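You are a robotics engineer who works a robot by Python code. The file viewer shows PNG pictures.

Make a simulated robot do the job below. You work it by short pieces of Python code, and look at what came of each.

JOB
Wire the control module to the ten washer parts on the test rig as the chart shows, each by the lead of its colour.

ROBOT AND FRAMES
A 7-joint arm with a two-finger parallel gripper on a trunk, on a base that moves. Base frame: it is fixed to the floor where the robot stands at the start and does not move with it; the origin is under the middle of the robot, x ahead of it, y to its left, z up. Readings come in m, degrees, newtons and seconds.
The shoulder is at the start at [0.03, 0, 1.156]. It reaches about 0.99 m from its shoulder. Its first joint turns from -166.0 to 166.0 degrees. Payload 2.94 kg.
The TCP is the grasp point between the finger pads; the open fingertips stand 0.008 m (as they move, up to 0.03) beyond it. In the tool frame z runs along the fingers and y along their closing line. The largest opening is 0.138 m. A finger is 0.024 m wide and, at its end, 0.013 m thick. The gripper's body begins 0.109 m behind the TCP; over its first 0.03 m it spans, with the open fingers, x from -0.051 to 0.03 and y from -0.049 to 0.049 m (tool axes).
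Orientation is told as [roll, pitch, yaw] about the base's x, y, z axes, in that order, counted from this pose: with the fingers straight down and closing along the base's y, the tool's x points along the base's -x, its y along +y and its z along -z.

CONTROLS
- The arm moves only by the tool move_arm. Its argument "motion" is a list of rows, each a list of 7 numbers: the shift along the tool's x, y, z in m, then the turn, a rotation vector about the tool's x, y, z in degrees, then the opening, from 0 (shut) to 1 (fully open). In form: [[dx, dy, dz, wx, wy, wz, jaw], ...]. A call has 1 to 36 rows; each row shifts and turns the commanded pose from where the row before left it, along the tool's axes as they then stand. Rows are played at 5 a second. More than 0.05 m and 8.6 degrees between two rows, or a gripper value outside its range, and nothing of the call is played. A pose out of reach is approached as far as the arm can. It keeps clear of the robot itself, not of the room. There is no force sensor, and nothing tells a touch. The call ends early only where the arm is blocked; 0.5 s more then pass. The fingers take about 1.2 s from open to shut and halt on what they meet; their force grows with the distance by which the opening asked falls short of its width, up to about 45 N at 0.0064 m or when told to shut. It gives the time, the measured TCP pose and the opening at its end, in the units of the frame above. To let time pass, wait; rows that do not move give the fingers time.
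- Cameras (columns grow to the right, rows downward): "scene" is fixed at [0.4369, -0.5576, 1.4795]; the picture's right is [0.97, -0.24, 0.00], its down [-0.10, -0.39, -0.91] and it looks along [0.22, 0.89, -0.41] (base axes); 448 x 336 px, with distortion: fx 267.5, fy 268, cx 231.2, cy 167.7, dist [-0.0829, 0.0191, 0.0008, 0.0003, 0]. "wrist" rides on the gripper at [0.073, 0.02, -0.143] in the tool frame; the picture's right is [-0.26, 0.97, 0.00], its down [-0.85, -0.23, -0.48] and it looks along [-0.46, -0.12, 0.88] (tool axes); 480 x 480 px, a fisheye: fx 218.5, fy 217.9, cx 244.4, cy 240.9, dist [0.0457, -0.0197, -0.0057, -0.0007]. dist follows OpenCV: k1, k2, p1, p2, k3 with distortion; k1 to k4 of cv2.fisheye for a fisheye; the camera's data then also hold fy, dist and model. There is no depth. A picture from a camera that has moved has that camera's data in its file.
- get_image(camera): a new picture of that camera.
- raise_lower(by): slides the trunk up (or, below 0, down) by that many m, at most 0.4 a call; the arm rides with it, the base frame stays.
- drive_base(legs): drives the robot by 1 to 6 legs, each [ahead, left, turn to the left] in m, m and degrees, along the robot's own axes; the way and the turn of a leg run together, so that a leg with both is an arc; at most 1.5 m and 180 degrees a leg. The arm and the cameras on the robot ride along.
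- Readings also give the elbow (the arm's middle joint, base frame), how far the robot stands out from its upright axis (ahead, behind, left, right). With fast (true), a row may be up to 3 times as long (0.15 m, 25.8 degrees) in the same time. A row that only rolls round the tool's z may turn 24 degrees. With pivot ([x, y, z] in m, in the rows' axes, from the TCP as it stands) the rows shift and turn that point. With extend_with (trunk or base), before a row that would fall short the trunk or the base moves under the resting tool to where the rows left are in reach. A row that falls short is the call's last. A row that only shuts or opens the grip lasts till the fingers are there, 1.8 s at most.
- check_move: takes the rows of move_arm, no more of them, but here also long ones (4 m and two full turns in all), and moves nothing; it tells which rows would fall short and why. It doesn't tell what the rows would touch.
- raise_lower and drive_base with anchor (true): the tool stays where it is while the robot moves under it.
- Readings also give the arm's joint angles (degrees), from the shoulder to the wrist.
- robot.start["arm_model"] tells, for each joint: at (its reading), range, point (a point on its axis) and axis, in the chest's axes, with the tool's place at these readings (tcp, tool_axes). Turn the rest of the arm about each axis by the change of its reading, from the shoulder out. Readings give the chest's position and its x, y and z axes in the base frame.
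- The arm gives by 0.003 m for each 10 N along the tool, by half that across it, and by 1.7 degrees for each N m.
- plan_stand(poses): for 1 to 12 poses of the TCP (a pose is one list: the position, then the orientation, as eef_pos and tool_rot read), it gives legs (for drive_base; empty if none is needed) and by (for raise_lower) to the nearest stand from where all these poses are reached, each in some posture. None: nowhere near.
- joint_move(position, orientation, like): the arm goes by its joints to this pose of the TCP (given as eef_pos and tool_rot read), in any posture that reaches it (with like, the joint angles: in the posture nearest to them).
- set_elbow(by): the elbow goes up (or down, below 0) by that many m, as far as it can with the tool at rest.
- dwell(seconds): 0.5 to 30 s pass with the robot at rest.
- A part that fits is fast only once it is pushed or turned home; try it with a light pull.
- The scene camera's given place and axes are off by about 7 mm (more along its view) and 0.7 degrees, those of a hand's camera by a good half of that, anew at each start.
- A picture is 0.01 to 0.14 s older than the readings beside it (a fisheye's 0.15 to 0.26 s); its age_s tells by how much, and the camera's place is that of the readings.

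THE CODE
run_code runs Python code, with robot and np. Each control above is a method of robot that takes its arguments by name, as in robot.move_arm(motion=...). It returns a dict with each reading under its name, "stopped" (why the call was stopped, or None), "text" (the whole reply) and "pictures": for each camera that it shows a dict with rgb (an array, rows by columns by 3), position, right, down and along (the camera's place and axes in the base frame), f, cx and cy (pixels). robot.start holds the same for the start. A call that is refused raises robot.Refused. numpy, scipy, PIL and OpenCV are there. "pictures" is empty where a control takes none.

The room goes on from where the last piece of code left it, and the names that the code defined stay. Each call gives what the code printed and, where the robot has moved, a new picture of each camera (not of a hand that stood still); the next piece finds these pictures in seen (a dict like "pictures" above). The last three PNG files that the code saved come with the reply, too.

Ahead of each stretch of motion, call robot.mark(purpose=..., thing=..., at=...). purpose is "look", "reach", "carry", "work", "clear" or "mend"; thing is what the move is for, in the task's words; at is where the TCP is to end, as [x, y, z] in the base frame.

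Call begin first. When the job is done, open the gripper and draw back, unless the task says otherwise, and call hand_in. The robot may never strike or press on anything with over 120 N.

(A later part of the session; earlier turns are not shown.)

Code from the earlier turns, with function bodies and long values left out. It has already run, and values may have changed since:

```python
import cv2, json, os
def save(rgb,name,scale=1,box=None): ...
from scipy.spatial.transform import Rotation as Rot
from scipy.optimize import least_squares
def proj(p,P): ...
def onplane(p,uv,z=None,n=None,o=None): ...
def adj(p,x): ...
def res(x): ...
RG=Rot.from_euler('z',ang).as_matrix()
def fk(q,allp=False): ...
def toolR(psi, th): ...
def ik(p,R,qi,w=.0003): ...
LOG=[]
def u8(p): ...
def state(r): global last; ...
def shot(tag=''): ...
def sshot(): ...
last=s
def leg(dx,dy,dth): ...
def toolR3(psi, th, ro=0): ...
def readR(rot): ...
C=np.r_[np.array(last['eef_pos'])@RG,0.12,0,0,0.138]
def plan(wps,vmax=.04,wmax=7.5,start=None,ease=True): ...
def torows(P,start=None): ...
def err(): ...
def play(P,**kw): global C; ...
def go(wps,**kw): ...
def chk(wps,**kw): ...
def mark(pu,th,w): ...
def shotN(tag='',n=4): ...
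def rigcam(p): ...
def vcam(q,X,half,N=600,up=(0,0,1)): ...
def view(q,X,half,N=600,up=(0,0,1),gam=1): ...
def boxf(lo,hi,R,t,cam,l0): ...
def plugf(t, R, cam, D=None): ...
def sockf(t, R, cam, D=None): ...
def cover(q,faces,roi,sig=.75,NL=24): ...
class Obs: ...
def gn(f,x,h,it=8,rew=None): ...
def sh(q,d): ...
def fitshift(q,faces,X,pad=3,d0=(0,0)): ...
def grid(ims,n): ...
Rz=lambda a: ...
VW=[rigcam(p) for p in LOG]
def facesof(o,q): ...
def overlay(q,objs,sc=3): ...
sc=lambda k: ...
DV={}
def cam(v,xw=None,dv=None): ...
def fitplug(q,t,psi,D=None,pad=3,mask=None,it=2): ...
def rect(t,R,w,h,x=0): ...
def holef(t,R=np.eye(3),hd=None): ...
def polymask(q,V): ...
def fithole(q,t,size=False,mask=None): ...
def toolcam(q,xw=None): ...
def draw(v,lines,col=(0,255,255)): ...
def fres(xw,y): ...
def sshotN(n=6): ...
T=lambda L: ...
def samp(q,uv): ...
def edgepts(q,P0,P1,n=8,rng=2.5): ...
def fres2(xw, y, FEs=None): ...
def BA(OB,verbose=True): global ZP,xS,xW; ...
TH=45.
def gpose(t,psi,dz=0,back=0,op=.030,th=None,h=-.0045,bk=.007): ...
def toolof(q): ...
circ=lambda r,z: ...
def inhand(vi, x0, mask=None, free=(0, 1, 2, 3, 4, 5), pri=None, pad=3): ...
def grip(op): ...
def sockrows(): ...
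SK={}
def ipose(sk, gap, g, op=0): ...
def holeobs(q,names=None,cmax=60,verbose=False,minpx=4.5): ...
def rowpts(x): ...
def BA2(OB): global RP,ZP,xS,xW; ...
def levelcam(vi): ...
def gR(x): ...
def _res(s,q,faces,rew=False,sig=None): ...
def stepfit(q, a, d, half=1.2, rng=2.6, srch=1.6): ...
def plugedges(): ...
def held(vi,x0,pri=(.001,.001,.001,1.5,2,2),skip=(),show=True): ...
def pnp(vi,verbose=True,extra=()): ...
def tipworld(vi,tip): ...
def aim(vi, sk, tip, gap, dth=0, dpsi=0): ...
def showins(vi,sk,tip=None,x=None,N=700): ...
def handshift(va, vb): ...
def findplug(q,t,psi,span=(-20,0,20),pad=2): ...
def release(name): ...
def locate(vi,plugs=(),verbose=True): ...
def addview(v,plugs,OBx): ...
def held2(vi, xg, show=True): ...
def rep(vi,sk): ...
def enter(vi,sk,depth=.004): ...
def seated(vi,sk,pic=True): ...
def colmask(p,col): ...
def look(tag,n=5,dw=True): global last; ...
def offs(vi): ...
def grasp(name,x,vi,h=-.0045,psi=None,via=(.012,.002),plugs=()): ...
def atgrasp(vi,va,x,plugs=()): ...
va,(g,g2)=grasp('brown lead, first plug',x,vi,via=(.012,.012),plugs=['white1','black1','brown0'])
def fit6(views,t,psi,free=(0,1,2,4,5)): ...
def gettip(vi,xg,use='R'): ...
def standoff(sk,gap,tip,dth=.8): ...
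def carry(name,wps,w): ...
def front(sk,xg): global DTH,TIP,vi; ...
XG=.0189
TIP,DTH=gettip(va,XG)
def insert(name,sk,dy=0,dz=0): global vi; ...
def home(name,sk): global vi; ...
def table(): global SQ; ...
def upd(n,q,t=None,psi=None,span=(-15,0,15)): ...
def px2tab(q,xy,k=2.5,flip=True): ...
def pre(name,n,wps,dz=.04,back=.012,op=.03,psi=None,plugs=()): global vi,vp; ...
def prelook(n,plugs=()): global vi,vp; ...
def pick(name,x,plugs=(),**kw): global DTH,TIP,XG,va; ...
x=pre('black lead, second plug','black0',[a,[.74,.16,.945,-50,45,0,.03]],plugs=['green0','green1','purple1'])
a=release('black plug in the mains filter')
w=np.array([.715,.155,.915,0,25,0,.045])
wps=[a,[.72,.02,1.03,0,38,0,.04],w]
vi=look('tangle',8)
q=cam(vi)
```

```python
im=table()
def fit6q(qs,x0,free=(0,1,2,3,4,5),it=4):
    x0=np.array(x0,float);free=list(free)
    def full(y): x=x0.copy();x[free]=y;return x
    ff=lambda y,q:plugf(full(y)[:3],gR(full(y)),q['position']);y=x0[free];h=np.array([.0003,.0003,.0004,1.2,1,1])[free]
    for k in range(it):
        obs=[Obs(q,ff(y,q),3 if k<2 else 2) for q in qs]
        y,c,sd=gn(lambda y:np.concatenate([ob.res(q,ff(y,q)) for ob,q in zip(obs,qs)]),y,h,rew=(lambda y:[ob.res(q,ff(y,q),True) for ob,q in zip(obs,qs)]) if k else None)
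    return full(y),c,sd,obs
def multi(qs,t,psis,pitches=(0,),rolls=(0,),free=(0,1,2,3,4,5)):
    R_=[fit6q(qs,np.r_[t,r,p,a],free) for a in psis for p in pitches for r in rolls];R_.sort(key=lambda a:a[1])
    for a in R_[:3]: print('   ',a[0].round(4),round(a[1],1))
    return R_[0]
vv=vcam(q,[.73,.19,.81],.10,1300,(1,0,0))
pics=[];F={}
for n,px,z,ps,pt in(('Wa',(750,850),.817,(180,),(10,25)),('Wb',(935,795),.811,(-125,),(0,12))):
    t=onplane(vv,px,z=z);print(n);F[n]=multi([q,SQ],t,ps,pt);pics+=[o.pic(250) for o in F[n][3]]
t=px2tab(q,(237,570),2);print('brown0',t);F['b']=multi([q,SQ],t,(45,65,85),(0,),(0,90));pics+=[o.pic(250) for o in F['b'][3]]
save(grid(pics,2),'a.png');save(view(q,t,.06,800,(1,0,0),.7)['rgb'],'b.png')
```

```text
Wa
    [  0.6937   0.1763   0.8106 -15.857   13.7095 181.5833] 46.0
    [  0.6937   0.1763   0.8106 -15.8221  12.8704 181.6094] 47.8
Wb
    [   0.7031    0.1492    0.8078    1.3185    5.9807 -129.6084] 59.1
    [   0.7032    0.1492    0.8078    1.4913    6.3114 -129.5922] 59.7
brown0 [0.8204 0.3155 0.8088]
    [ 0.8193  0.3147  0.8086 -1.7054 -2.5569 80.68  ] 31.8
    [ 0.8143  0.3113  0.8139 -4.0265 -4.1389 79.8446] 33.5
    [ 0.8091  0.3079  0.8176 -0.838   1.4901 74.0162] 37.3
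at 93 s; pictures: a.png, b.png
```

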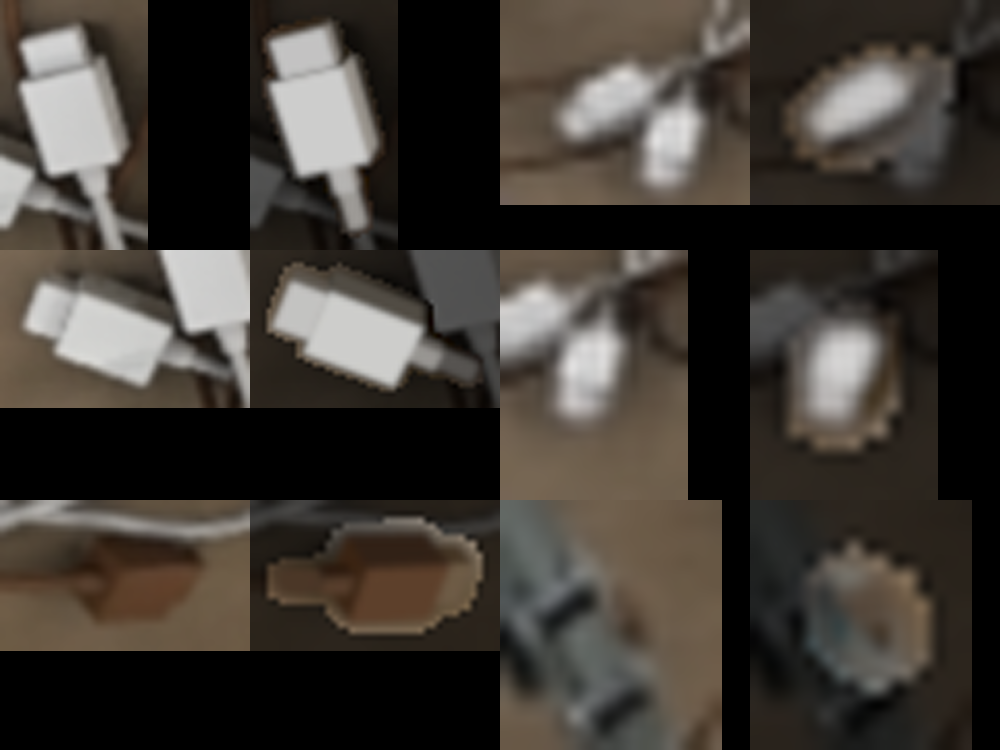

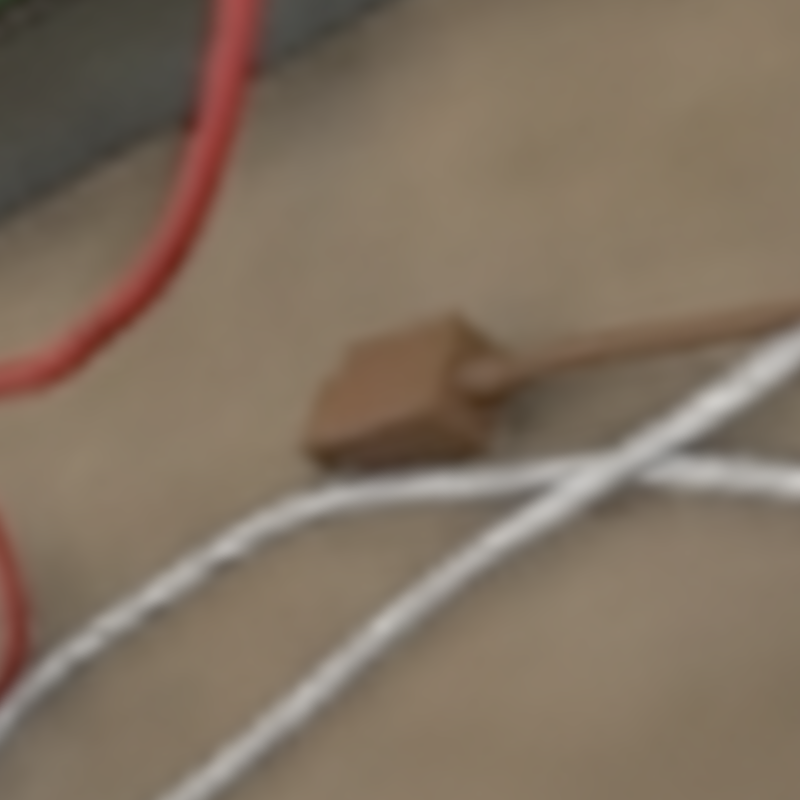

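```python
print([(i,p['tag']) for i,p in enumerate(LOG) if i>27])
def cmask(q,col):
    I=q.get('f32',q['rgb']).astype(np.float32)+2;S_=I.sum(-1);r,g,b=[I[...,i]/S_ for i in range(3)]
    if col=='red': m=(r>.53)&(g<.25)&(S_>60)
    if col=='white': m=(S_>430)&(abs(r-b)<.04)
    if col=='black': m=(S_<190)&(abs(r-b)<.06)&(S_>20)&(g<.37)
    if col=='brown': m=(r>.455)&(r<.56)&(g>.27)&(g<.335)&(S_<290)
    if col=='blue': m=(b>.48)&(r<.22)
    if col=='green': m=(g>.44)&(r<.36)
    if col=='purple': m=(b>.42)&(g<.26)
    if col=='pink': m=(r>.39)&(g<.29)&(b>.28)
    if col=='orange': m=(r>.52)&(g>.25)&(g<.34)&(b<.19)
    if col=='yellow': m=(b<.18)&(g>.36)
    return cv2.dilate(m.astype(np.uint8),np.ones((2,2),np.uint8))
def carve(qs,col,lo,hi,st=.0025,need=None):
    g=np.stack(np.meshgrid(*[np.arange(a,b,st) for a,b in zip(lo,hi)],indexing='ij'),-1).reshape(-1,3);sc_=np.zeros(len(g),int)
    for q in qs:
        U=np.round(proj(q,g)).astype(int);H,W=q['rgb'].shape[:2];ok=(U>=0).all(1)&(U[:,0]<W)&(U[:,1]<H)&((g-q['position'])@q['along']>0);m=cmask(q,col);sc_[ok]+=m[U[ok,1],U[ok,0]]
    return g[sc_>=(need or len(qs))]
def plot3(sets,name='a.png'):
    ims=[]
    for a,b,ra,rb in((1,0,(.7,-.15),(.92,.5)),(1,2,(.7,-.15),(1.08,.79))):
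        k=1500;im=np.full((int(abs(rb[0]-rb[1])*k),int(abs(ra[0]-ra[1])*k),3),170,np.uint8)
        for t in np.arange(-.15,.7,.05): x=int((ra[0]-t)*k);cv2.line(im,(x,0),(x,2000),(150,150,150));cv2.putText(im,'%.2f'%t,(x-14,12),0,.4,(0,0,0))
        for t in np.arange(.5,1.1,.05): y=int((rb[0]-t)*k);cv2.line(im,(0,y),(2000,y),(150,150,150));cv2.putText(im,'%.2f'%t,(2,y),0,.4,(0,0,0))
        for P,col in sets:
            for p in P: cv2.circle(im,(int((ra[0]-p[a])*k),int((rb[0]-p[b])*k)),2,col,-1)
        ims.append(im)
    save(np.vstack(ims),name)
ix={p['tag']:i for i,p in enumerate(LOG)}
Rr=carve([cam(ix[t]) for t in('over white','front P8','pull P7','tangle','pre black1')],'red',(.7,.2,.8),(.88,.55,1.04),need=3)
Bb=carve([cam(vi),SQ],'white',(.66,.1,.8),(.84,.45,.86))
plot3([(Bb,(255,255,255)),(Rr,(220,0,0))])
```

```text
[(28, 'front P7'), (29, 'in P7'), (30, 'seat P7'), (31, 'pull P7'), (32, 'over white'), (33, 'pre black1'), (34, 'at black lead, first plug'), (35, 'front P8'), (36, 'in P8'), (37, 'seat P8'), (38, 'pull P8'), (39, 'pre black0'), (40, 'at black lead, second plug'), (41, 'front mains'), (42, 'in mains'), (43, 'seat mains'), (44, 'pull mains'), (45, 'tangle')]
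at 93 s; pictures: a.png
```

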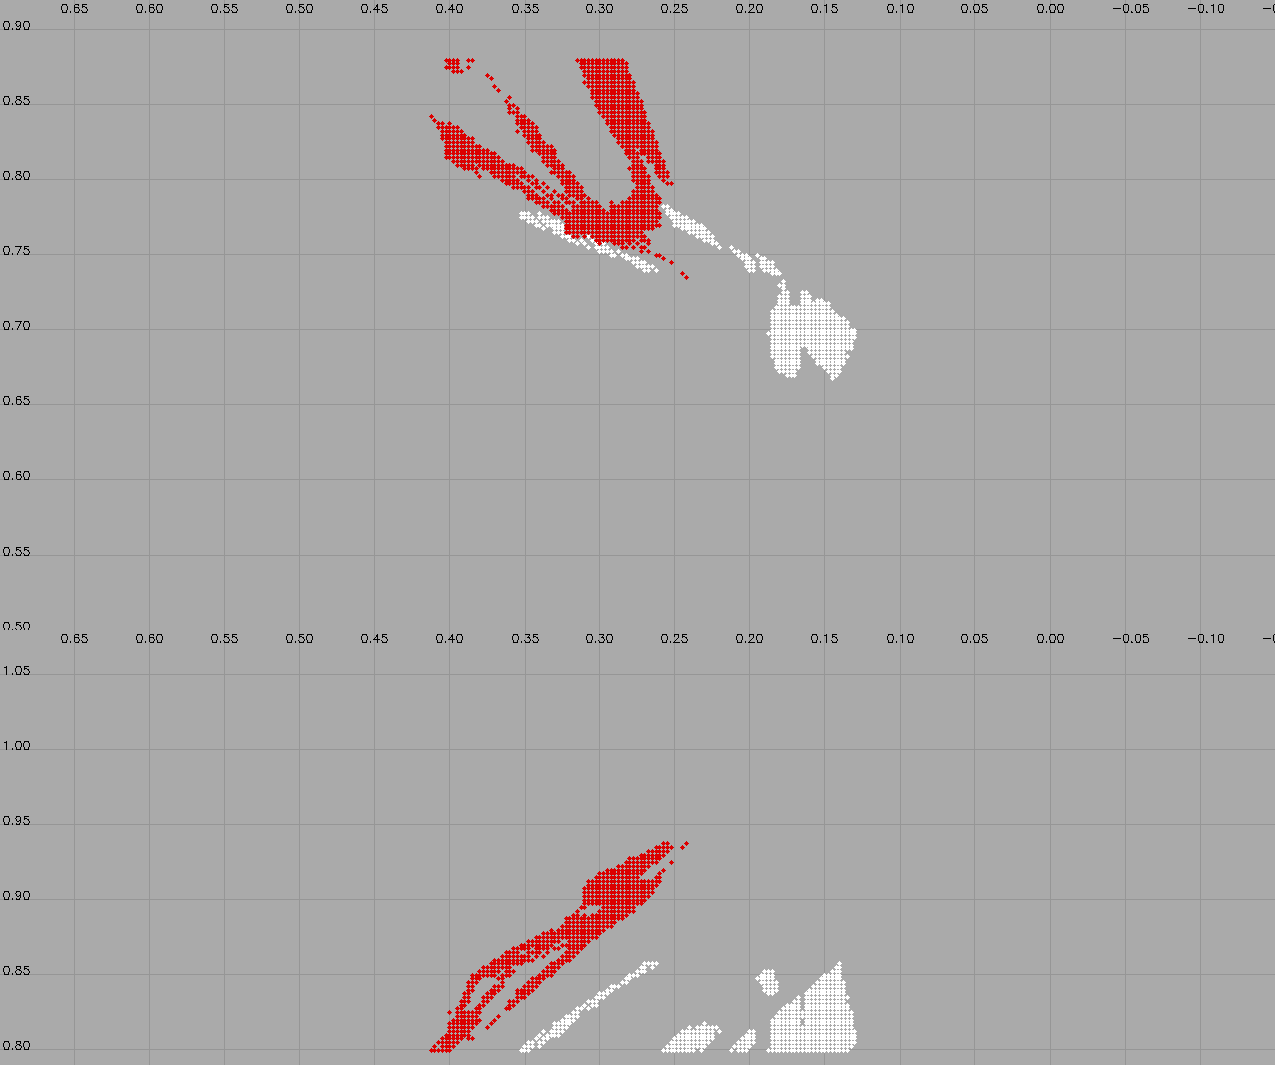

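```python
F['b']=multi([q],[.817,.314,.812],(70,85),(15,25),(0,),free=(0,1,3,4,5));xb=F['b'][0]
def gpose6(x,back=0,up=0,op=.03,rel=45.,g=(.0197,0,-.0250)):
    # tool pose for a plug at x (pos, roll, pitch nose-down, heading); rel: tilt of the tool relative to the plug
    Rp=gR(x);Rt=Rp@toolR(0,rel);c,s_=np.cos(np.radians(rel)),np.sin(np.radians(rel))
    gg=np.array([.03*s_-.012*c+g[0]-.0127,g[1],-(.03*c+.012*s_)+g[2]+.0297])
    p=x[:3]-Rp@gg-back*Rt[:,2]+[0,0,up]
    o=least_squares(lambda a:Rot.from_matrix(toolR3(*a)@Rt.T).as_rotvec(),[x[5],rel-x[4],x[3]]);return np.r_[p,o.x,op]
xb2=xb.copy();xb2[3]=0;xb2[4]=np.clip(xb2[4],10,20)
w=gpose6(xb2,.045,.005,.034);print(w)
wps=[[.745,.19,.925,35,28,0,.04],[.785,.235,.905,68,28,0,.034],w];chk(wps+[gpose6(xb2)])
mark('reach','brown lead, second plug',w);go(wps,vmax=.03)
vt=vi;vp=vi=look('pre brown0');pnp(vi);q=cam(vi)
F['b']=multi([q,cam(vt)],xb[:3],(xb[5],),(5,15,25),(0,));xb=F['b'][0]
save(q['rgb'][::-1,::-1],'b.png',2);save(np.hstack([view(q,xb[:3],.05,600,gam=.7)['rgb'],np.vstack([o.pic(300) for o in F['b'][3]])]),'a.png')
```

```text
[ 0.8159  0.3118  0.812  -4.1932  0.0667 76.1153] 20.2
    [ 0.8155  0.3111  0.812  -3.4575  2.7099 74.1012] 20.3
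    [ 0.8149  0.3106  0.812  -1.9157  4.9366 74.1517] 20.3
[ 0.8061  0.2721  0.8819 76.1153 35.      0.      0.034 ]
13 every row is in reach
t 96.1 stop None rig [0.8069 0.2732 0.8803] rot [-0.2, -35.1, 87.6] op 0.0341 q [51.8, 88.5, 80.0, 80.2, -57.0, 58.9, -58.9]
   err mm,deg [ 0.9  1.1 -1.6] [ 0.06 -0.18 -0.03]
pnp ['P3', 'P6'] rms 0.05 off [ 1.98  0.21 -0.75] [ 0.12 -0.16  0.02]
    [ 0.8142  0.3111  0.8125  3.8977  3.8997 76.6584] 27.9
    [ 0.8142  0.3111  0.8125  3.9017  3.7274 76.7739] 31.8
    [ 0.8142  0.3107  0.8126  3.3281  4.7582 76.0671] 32.1
at 97 s; pictures: scene, wrist, b.png, a.png
```

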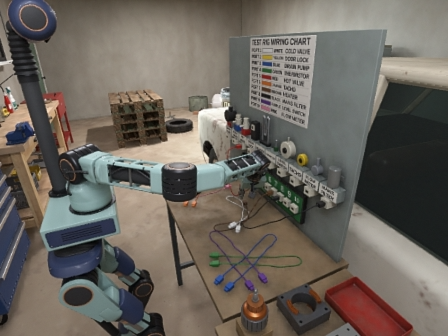

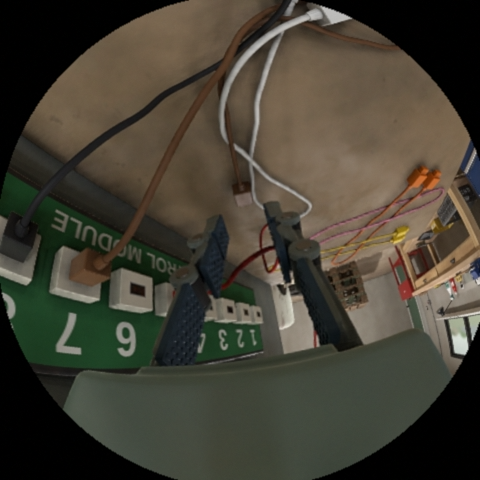

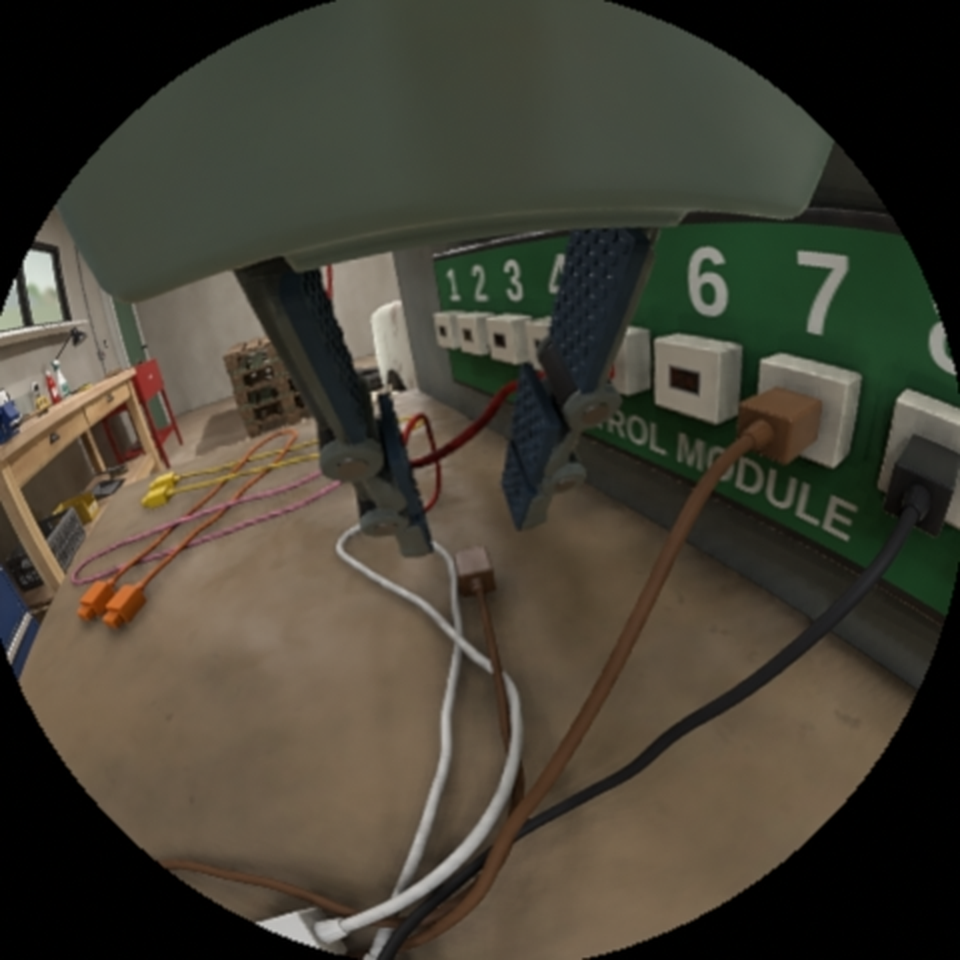

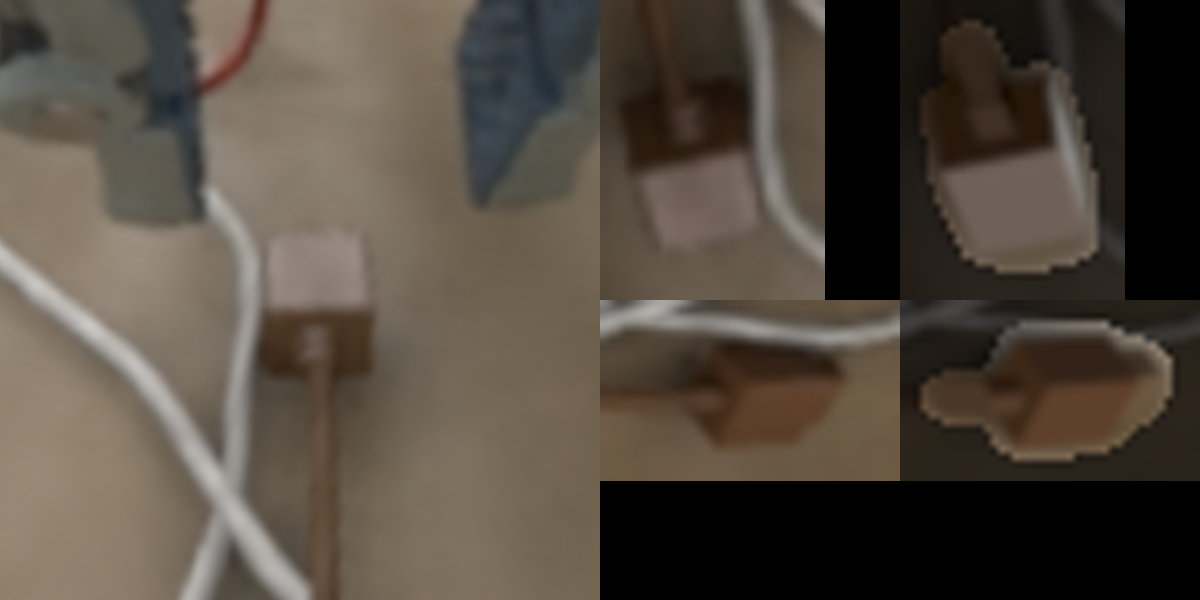

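```python
_plugf=plugf
def plugf(t,R,cam,D=None): return [(v,l-6 if 7<=l<=12 else l) for v,l in _plugf(t,R,cam,D)]
def fit6q(qs,x0,free=(0,1,2,3,4,5),it=4,mcol=None):
    x0=np.array(x0,float);free=list(free)
    def full(y): x=x0.copy();x[free]=y;return x
    ms=[None if not mcol else cv2.dilate(np.max([cmask(q,c) for c in mcol],0),np.ones((3,3),np.uint8))==0 for q in qs]
    ff=lambda y,q:plugf(full(y)[:3],gR(full(y)),q['position']);y=x0[free];h=np.array([.0003,.0003,.0004,1.2,1,1])[free]
    for k in range(it):
        obs=[Obs(q,ff(y,q),3 if k<2 else 2,m) for q,m in zip(qs,ms)]
        y,c,sd=gn(lambda y:np.concatenate([ob.res(q,ff(y,q)) for ob,q in zip(obs,qs)]),y,h,rew=(lambda y:[ob.res(q,ff(y,q),True) for ob,q in zip(obs,qs)]) if k else None)
    return full(y),c,sd,obs
def multi(qs,t,psis,pitches=(0,),rolls=(0,),free=(0,1,2,3,4,5),mcol=None):
    R_=[fit6q(qs,np.r_[t,r,p,a],free,mcol=mcol) for a in psis for p in pitches for r in rolls];R_.sort(key=lambda a:a[1])
    for a in R_[:3]: print('   ',a[0].round(4),round(a[1],1))
    return R_[0]
F['b']=multi([q,cam(vt)],xb[:3],(76,),(0,8,16,24),(0,),mcol=['white']);xb=F['b'][0]
save(np.hstack([view(q,xb[:3],.025,600,gam=.7)['rgb'],np.vstack([o.pic(300) for o in F['b'][3]])]),'a.png')
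Wc=carve([q,cam(vt)],'white',(.77,.27,.8),(.83,.35,.84),st=.001)
Rp=gR(xb);L=(Wc-xb[:3])@Rp
for x0 in np.arange(-.03,.021,.01):
    m=(abs(L[:,0]-x0)<.002)&(L[:,1]>0)&(L[:,1]<.02);print(round(x0,3),L[m].mean(0) if m.any() else None,Wc[m].mean(0) if m.any() else None)
```

```text
[ 0.8142  0.3106  0.8116  4.2829  8.3817 75.2999] 29.0
    [ 0.8141  0.3103  0.8117  4.2901  8.9129 75.4185] 29.0
    [ 0.814   0.3102  0.8118  4.5429  8.9135 75.444 ] 29.4
-0.03 [-0.0302  0.0165 -0.0086] [0.7897 0.285  0.8087]
-0.02 [-0.0209  0.0186 -0.0103] [0.7899 0.2942 0.8059]
-0.01 None None
0.0 None None
0.01 None None
0.02 None None
at 97 s; pictures: a.png
```

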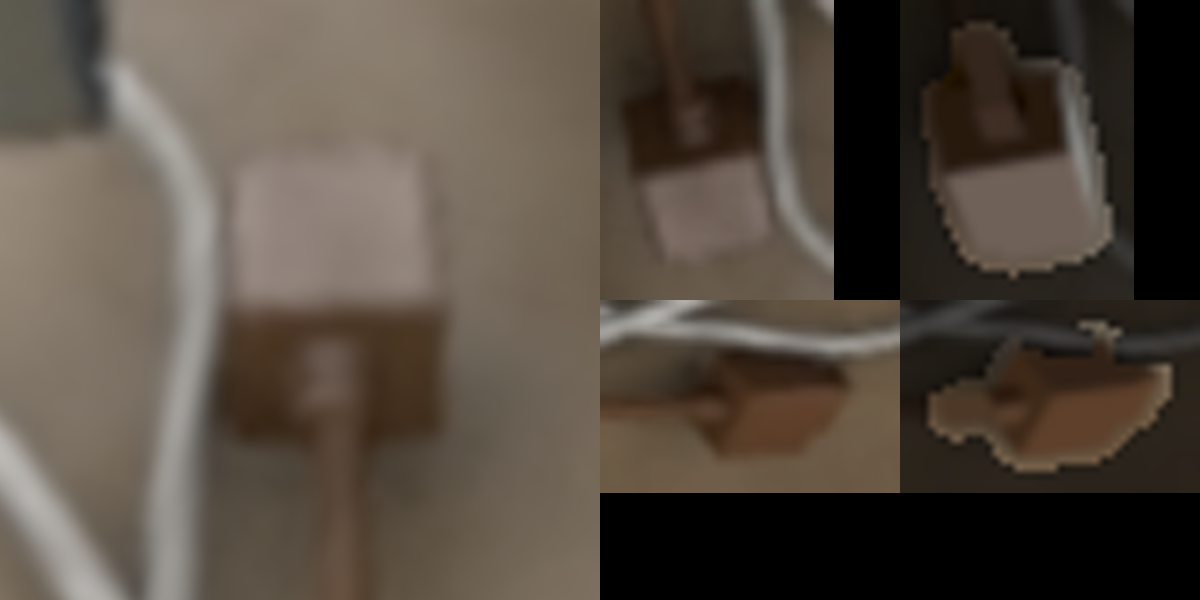

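```python
def grasp6(name,x,views,mcol=None,op=.03,rel=45.,via=.015,g=(.0197,0,-.0250),plugs=()):
    global va,XG,TIP,DTH
    off=offs(vp);x=x.copy();x[5]+=360*np.round((C[3]-x[5])/360);xs=x.copy();xs[:3]-=off
    w=gpose6(xs,op=op,rel=rel,g=g);w0=gpose6(xs,via*.5,via*.6,op=op,rel=rel,g=g);mark('reach',name,w);go([w0,w],vmax=.02)
    va=look('at '+name)
    try: locate(va,plugs)
    except Exception as e: print('no loc');DV.pop(va,None)
    x2,c,sd,obs=fit6q([cam(va)]+[cam(v) for v in views],x,mcol=mcol);p,R=toolof(cam(va));Q=toolR(0,TH)@R.T
    g=Q@(x2[:3]-p);e=Rot.from_matrix(Q@gR(x2)).as_euler('xyz',degrees=True);print('plug',x2.round(4),round(c),'in jaws',(g*1e3).round(1),e.round(1))
    XG=g[0];TIP,DTH=gettip(va,XG)
    save(np.hstack([view(levelcam(va),[.0197,0,-.0252],.035,600,gam=.7)['rgb'],obs[0].pic(600)[:,600:]]),'a.png');return g,e
xb2=xb.copy();xb2[3]=1.5
g,e=grasp6('brown lead, second plug',xb2,[vp,vt],mcol=['white'])
save(VW[va]['rgb'][::-1,::-1],'b.png',2)
```

```text
t 97.9 stop None rig [0.8102 0.2953 0.8387] rot [1.5, -36.4, 85.6] op 0.03 q [49.1, 92.1, 77.3, 78.2, -57.3, 55.3, -58.9]
   err mm,deg [ 1.3  0.5 -1.3] [-0.27 -0.21  0.01]
loc ['P6'] [[-0.0, -0.0]] off [ 2.49 -0.13 -0.14] [-0.19 -0.15  0.05]
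plug [ 0.8141  0.3112  0.8111  4.7227  7.7611 76.7375] 42 in jaws [ 20.8   0.8 -26. ] [ 3.2 -0.7  1.4]
rearTop -0.85 (snr 33) bottom 0.55 (2) front/nose -0.85 (15) frontR -0.95 (14); nose-front 0.45
   pitch 0.2 tip [ 41.88   0.7  -26.39]
at 98 s; pictures: scene, wrist, a.png, b.png
```

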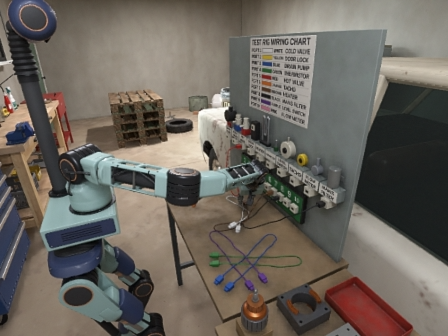

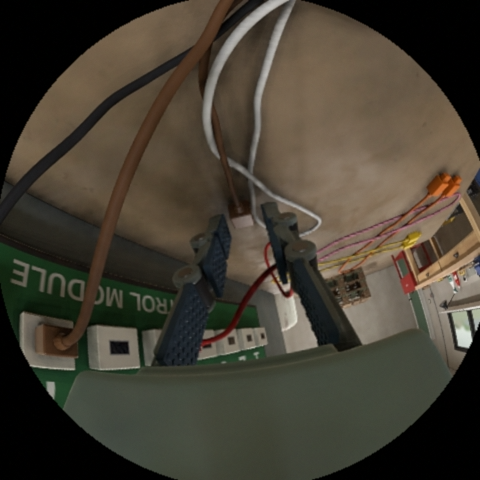

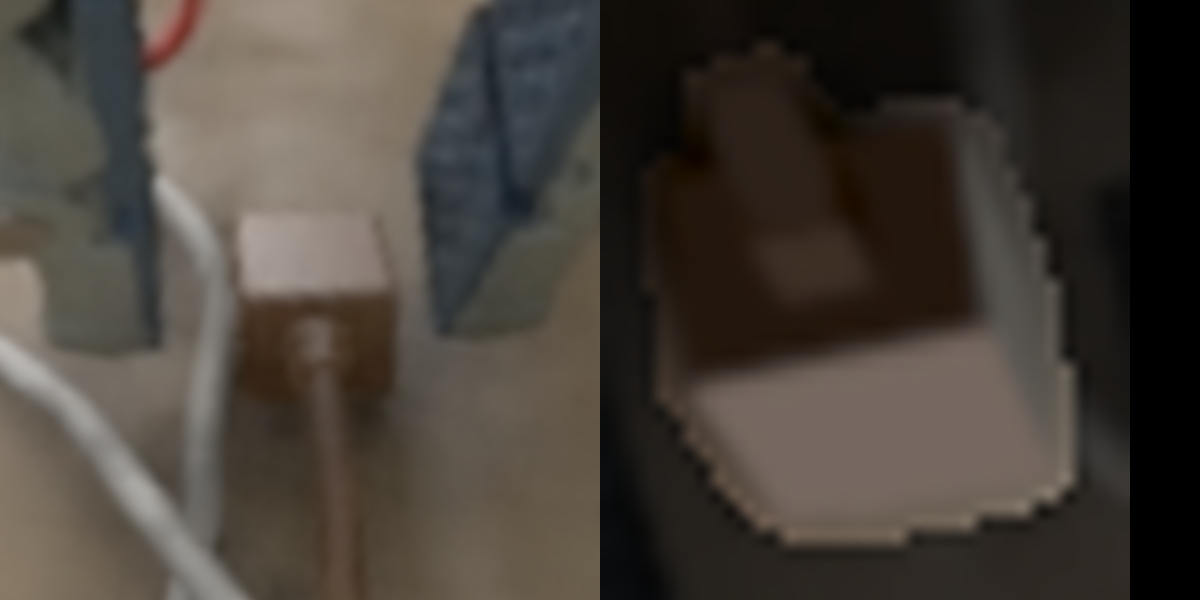

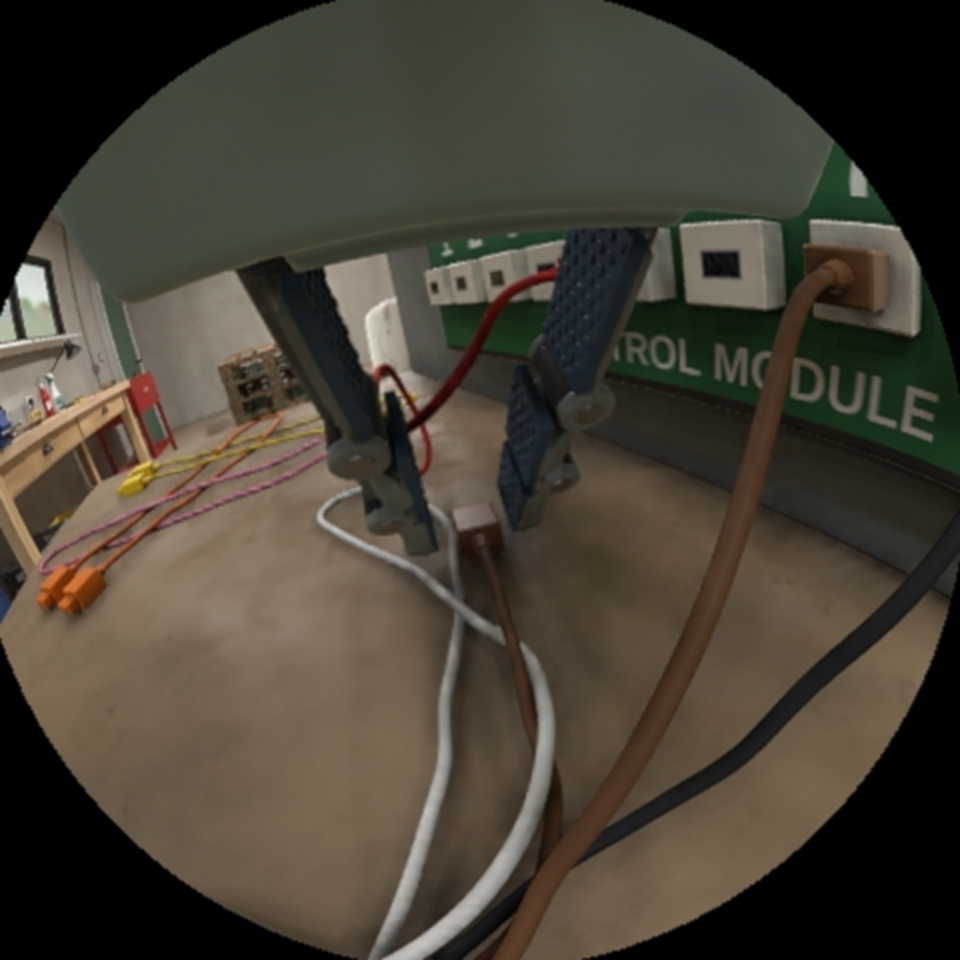

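```python
mark('reach','brown lead, second plug',C);grip(0)
assert last['opening']<.0195
w=standoff('heater',.009,TIP,DTH+1.3)
carry('brown lead to the heater',[[.795,.25,.895,72,37,1,0],[.765,.255,.97,42,41,0,0],[.775,.30,1.035,10,45,0,0]],w)
front('heater',XG);save(VW[vi]['rgb'][::-1,::-1],'b.png',2);table();save(SQ['rgb'],'c.png',8,(185,150,305,250))
```

```text
t 99.1 stop None rig [0.8104 0.2952 0.8383] rot [2.1, -36.5, 85.4] op 0.0182 q [48.9, 92.2, 77.4, 77.7, -56.9, 55.8, -59.1]
   err mm,deg [ 1.6  0.4 -1.7] [-0.04  0.22  0.17]
t 102.7 stop None rig [0.8304 0.3131 1.0524] rot [-0.1, -46.8, 11.3] op 0.0182 q [42.7, 44.5, 68.0, 113.6, -108.9, 40.7, 90.8]
   err mm,deg [ 2.1  0.1 -0.1] [-0.07 -0.26 -0.17]
pnp ['P1', 'P2', 'P3', 'P4', 'P6', 'P9', 'cold', 'door', 'therm', 'level', 'tacho'] rms 0.02 off [1.46 1.52 0.08] [-0.06 -0.38 -0.19]
rearTop -0.60 (snr 12) bottom 0.10 (5) front/nose -0.25 (9) frontR -0.50 (13); nose-front 0.45
   pitch -0.2 tip [ 41.88   0.7  -25.86]
   TIP [-8.39  1.05  1.19]
at 103 s; pictures: scene, wrist, a.png, b.png, c.png
```

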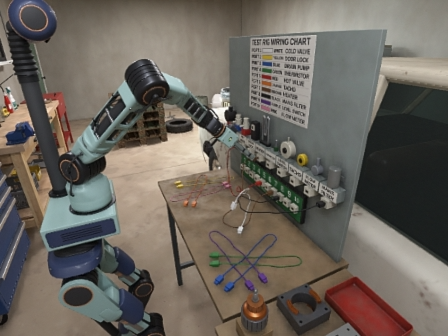

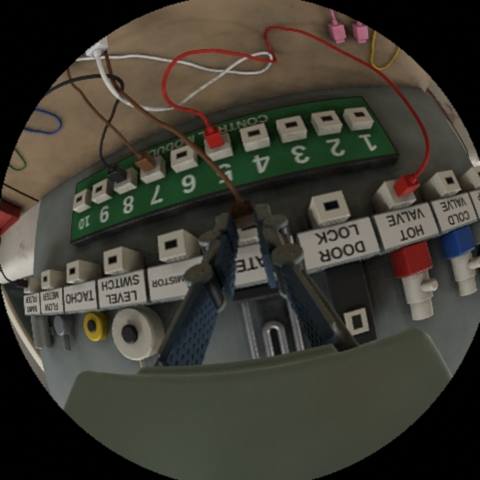

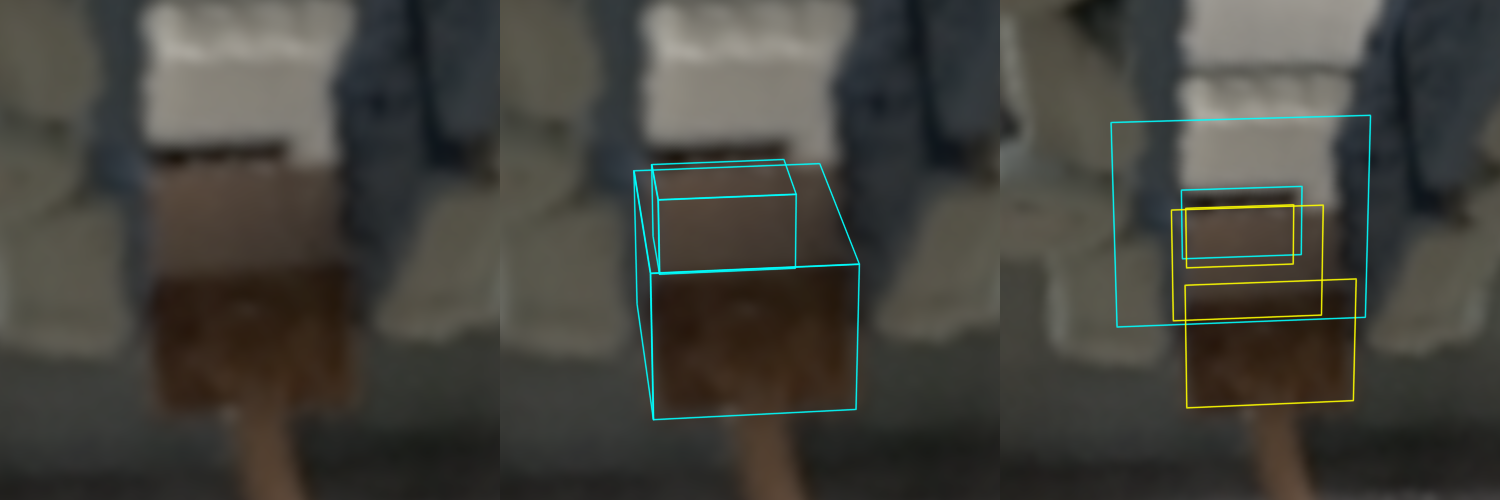

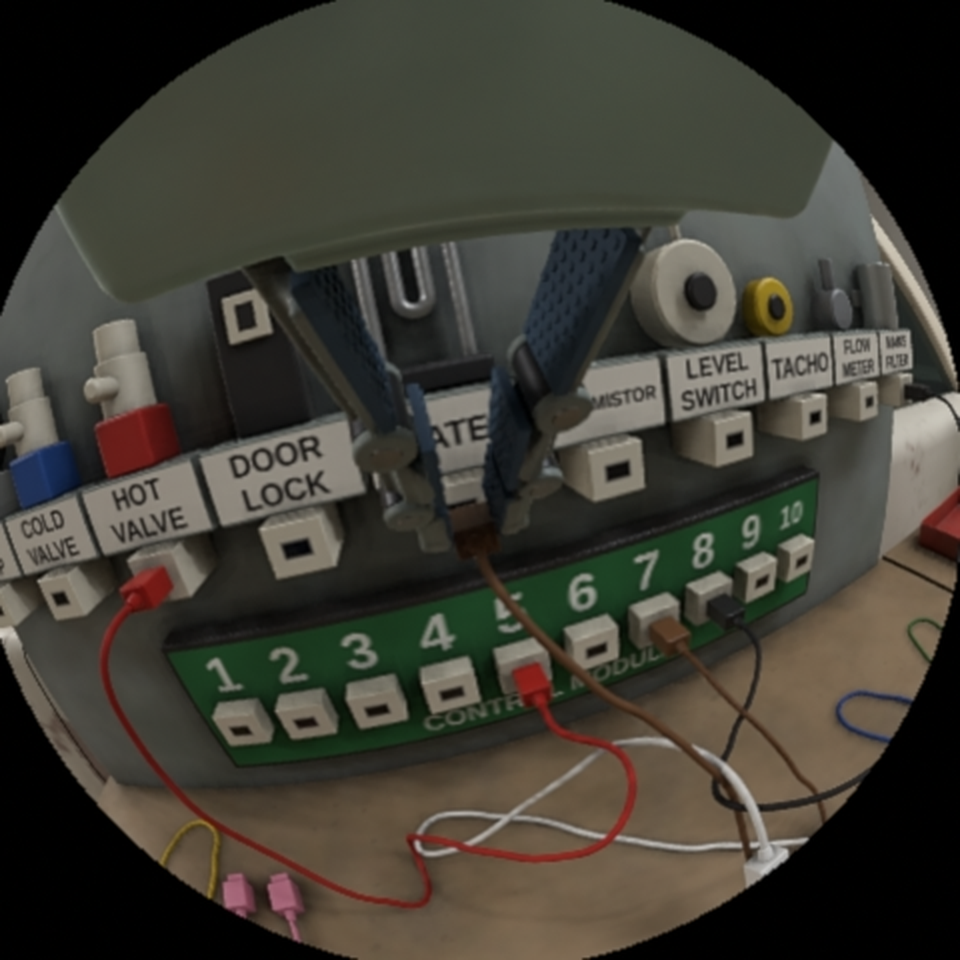

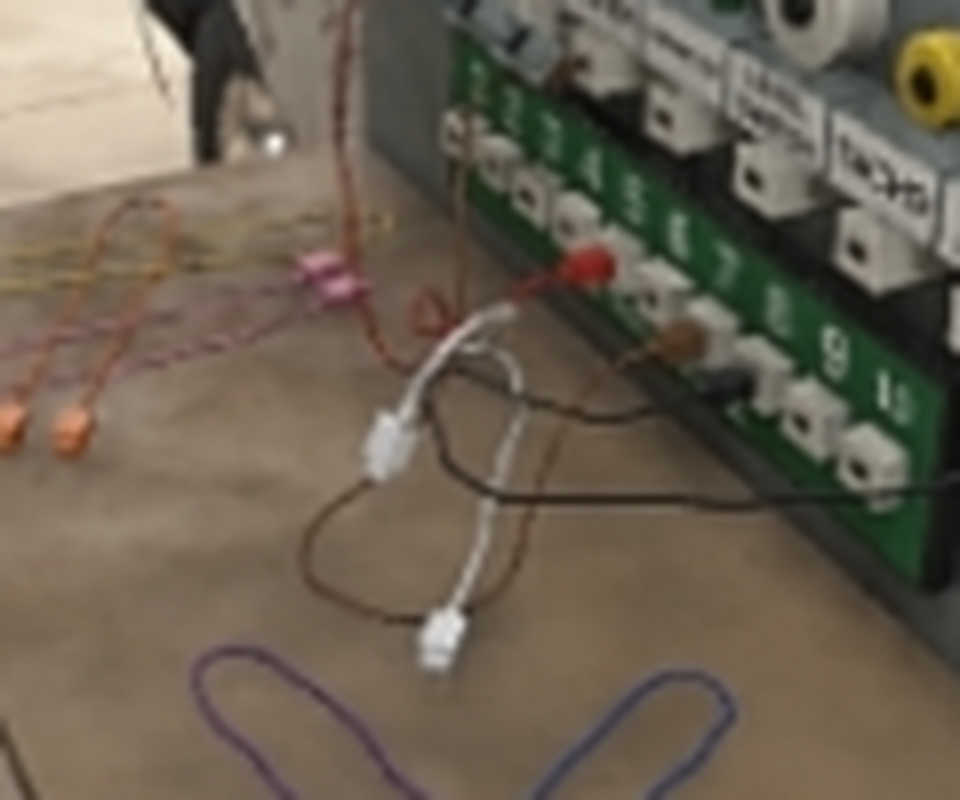

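```python
ok=insert('brown plug into the heater','heater')
save(table(),'b.png');save(SQ['rgb'],'c.png',8,(185,150,305,250))
```

```text
t 104.6 stop None rig [0.8397 0.3132 1.0533] rot [-0.1, -43.6, 11.1] op 0.0182 q [41.0, 45.4, 67.1, 108.8, -100.3, 40.4, 82.0]
   err mm,deg [-5.3  1.3  0.7] [-0.07  1.16 -0.37]
pnp ['P1', 'P2', 'P3', 'P4', 'P6', 'P9', 'cold', 'door', 'therm', 'level', 'tacho'] rms 0.04 off [-5.58  1.76  0.8 ] [ 0.01  0.89 -0.33]
   TIP [-0.12  0.17 -0.21]
NOT IN?
at 105 s; pictures: scene, wrist, a.png, b.png, c.png
```

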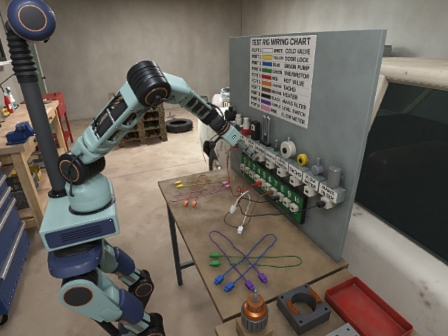

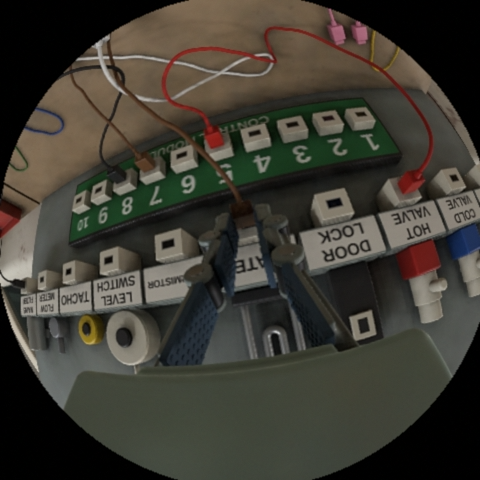

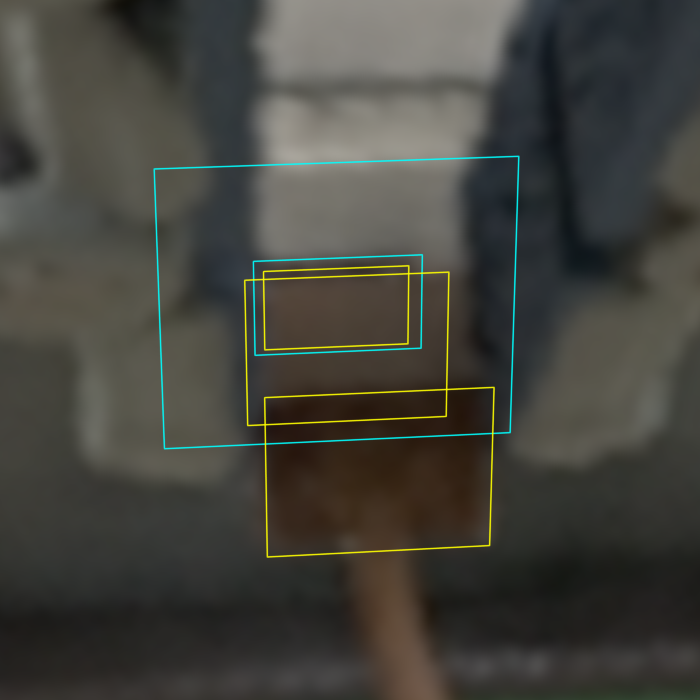

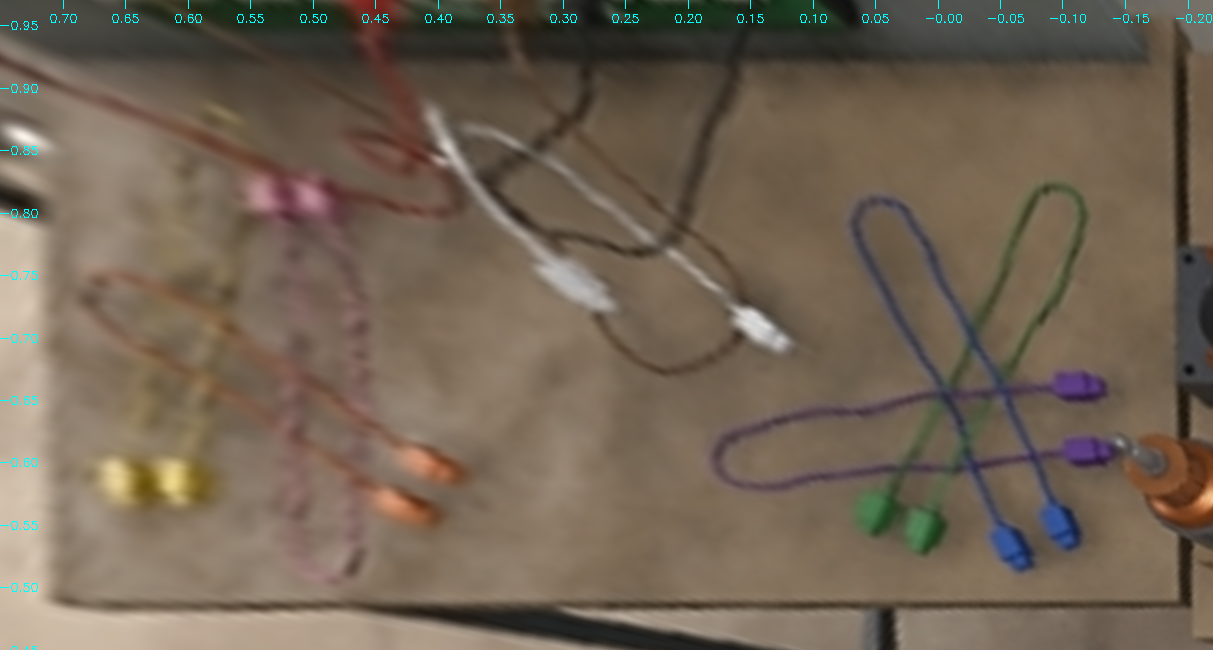

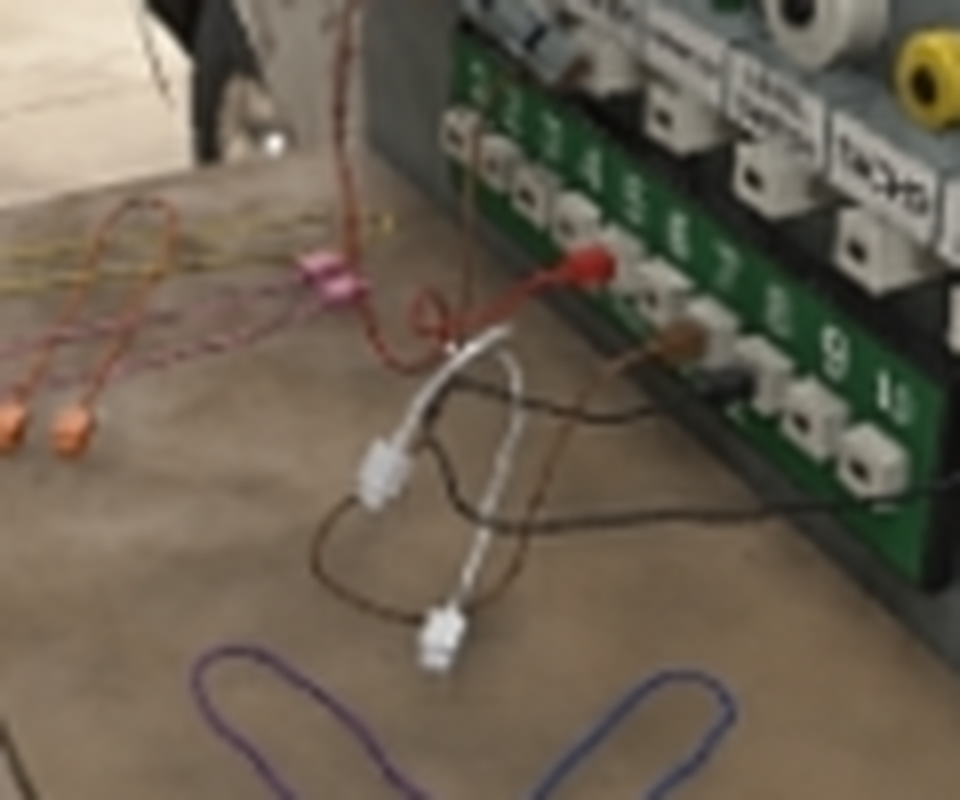

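```python
for v in(va,vi-1,vi): held2(v,[XG,0,-.0254])
ims=[]
for v in(vi-1,vi,ix['front P7'],ix['in P7']):
    vv=view(levelcam(v),[.0195,0,-.02],.02,500,gam=.6);a=vv['rgb'].astype(float);ims.append(np.clip((a-30)*1.5,0,255).astype(np.uint8))
save(np.hstack(ims),'a.png')
```

```text
rearTop -0.85 (snr 33) bottom 0.55 (2) front/nose -0.85 (15) frontR -0.95 (14); nose-front 0.45
rearTop -0.60 (snr 12) bottom 0.10 (5) front/nose -0.25 (9) frontR -0.50 (13); nose-front 0.45
rearTop -0.60 (snr 12) bottom -1.85 (4) front/nose 1.00 (17) frontR 1.00 (14); nose-front 0.45
at 105 s; pictures: a.png
```

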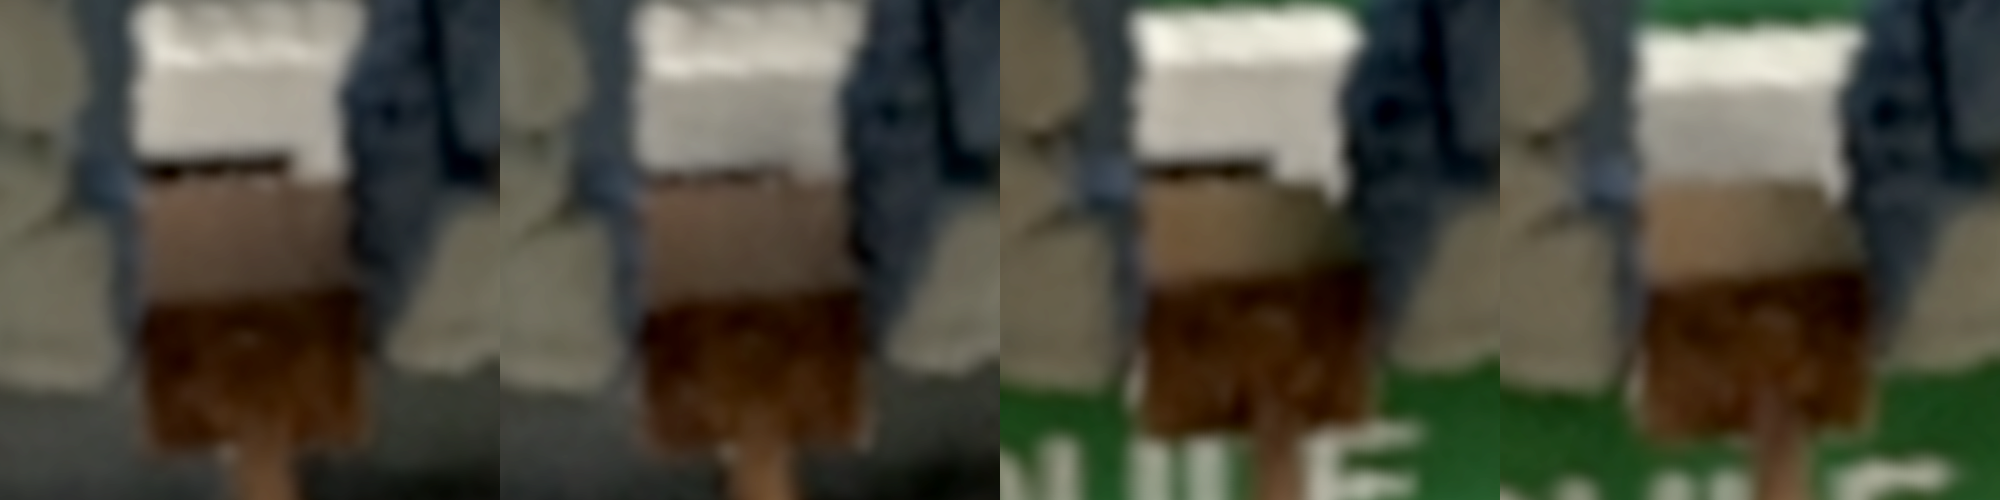

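```python
TIP=np.array([TIP[0],-.0012,-.0257])
o=offs(vi);free=np.array([.0015,.0015,.0001])
def aim2(sk,gap,off,psi,th):
    w=C.copy();w[3]=psi;w[4]=th;w[:3]=SK[sk]-[gap,0,0]-off-toolR3(*w[3:6])@toolR(0,TH).T@TIP;return w
a=C+[-.0085,0,0,0,0,0,0];b=aim2('heater',.002,free,4,C[4]);c=aim2('heater',-.0075,free,4,C[4])
mark('mend','brown plug into the heater',c)
play([a,(a+b)/2,b,b,b+(c-b)*.35,b+(c-b)*.7,c]);vi=look('in heater',3);pnp(vi);e=rep(vi,'heater')
if e[0]>1.8: ok=home('brown plug into the heater','heater')
else: save(showins(vi,'heater',TIP),'a.png')
```

```text
t 106.8 stop None rig [0.8412 0.3119 1.0528] rot [0.4, -44.1, 15.5] op 0.0182 q [43.6, 46.2, 68.1, 109.1, -100.2, 36.6, 76.9]
   err mm,deg [-3.9  1.1  0.1] [0.24 0.68 0.38]
pnp ['P1', 'P2', 'P3', 'P4', 'P6', 'P9', 'cold', 'door', 'therm', 'level', 'tacho'] rms 0.03 off [-3.14  1.78  0.69] [0.21 0.45 0.24]
   TIP [2.65 0.55 0.26]
t 108.2 stop None rig [0.8477 0.3134 1.053 ] rot [0.2, -43.6, 15.4] op 0.0182 q [42.4, 46.9, 67.5, 107.0, -98.0, 37.1, 74.5]
   err mm,deg [-8.5  2.6  0.3] [0.06 1.16 0.14]
pnp ['P1', 'P2', 'P3', 'P4', 'P6', 'P9', 'cold', 'door', 'therm', 'level', 'tacho'] rms 0.03 off [-8.51  1.63  1.27] [ 0.13  1.12 -0.05]
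   TIP [7.99 0.15 0.36]
t 109.5 stop None rig [0.8463 0.3129 1.0527] rot [0.2, -44.7, 15.4] op 0.0182 q [43.2, 46.1, 67.5, 109.0, -101.8, 36.4, 78.5]
   err mm,deg [1.9 2.1 0. ] [0.14 0.07 0.14]
pnp ['P1', 'P2', 'P3', 'P4', 'P6', 'P9', 'cold', 'door', 'therm', 'level', 'tacho'] rms 0.03 off [2.35 1.49 0.33] [ 0.16 -0.28  0.11]
   TIP [7.77 0.14 0.43]
rearTop -0.75 (snr 12) bottom -0.45 (9) front/nose -0.50 (15) frontR -0.30 (26); nose-front 0.45
HOLDS
at 110 s; pictures: scene, wrist, a.png
```

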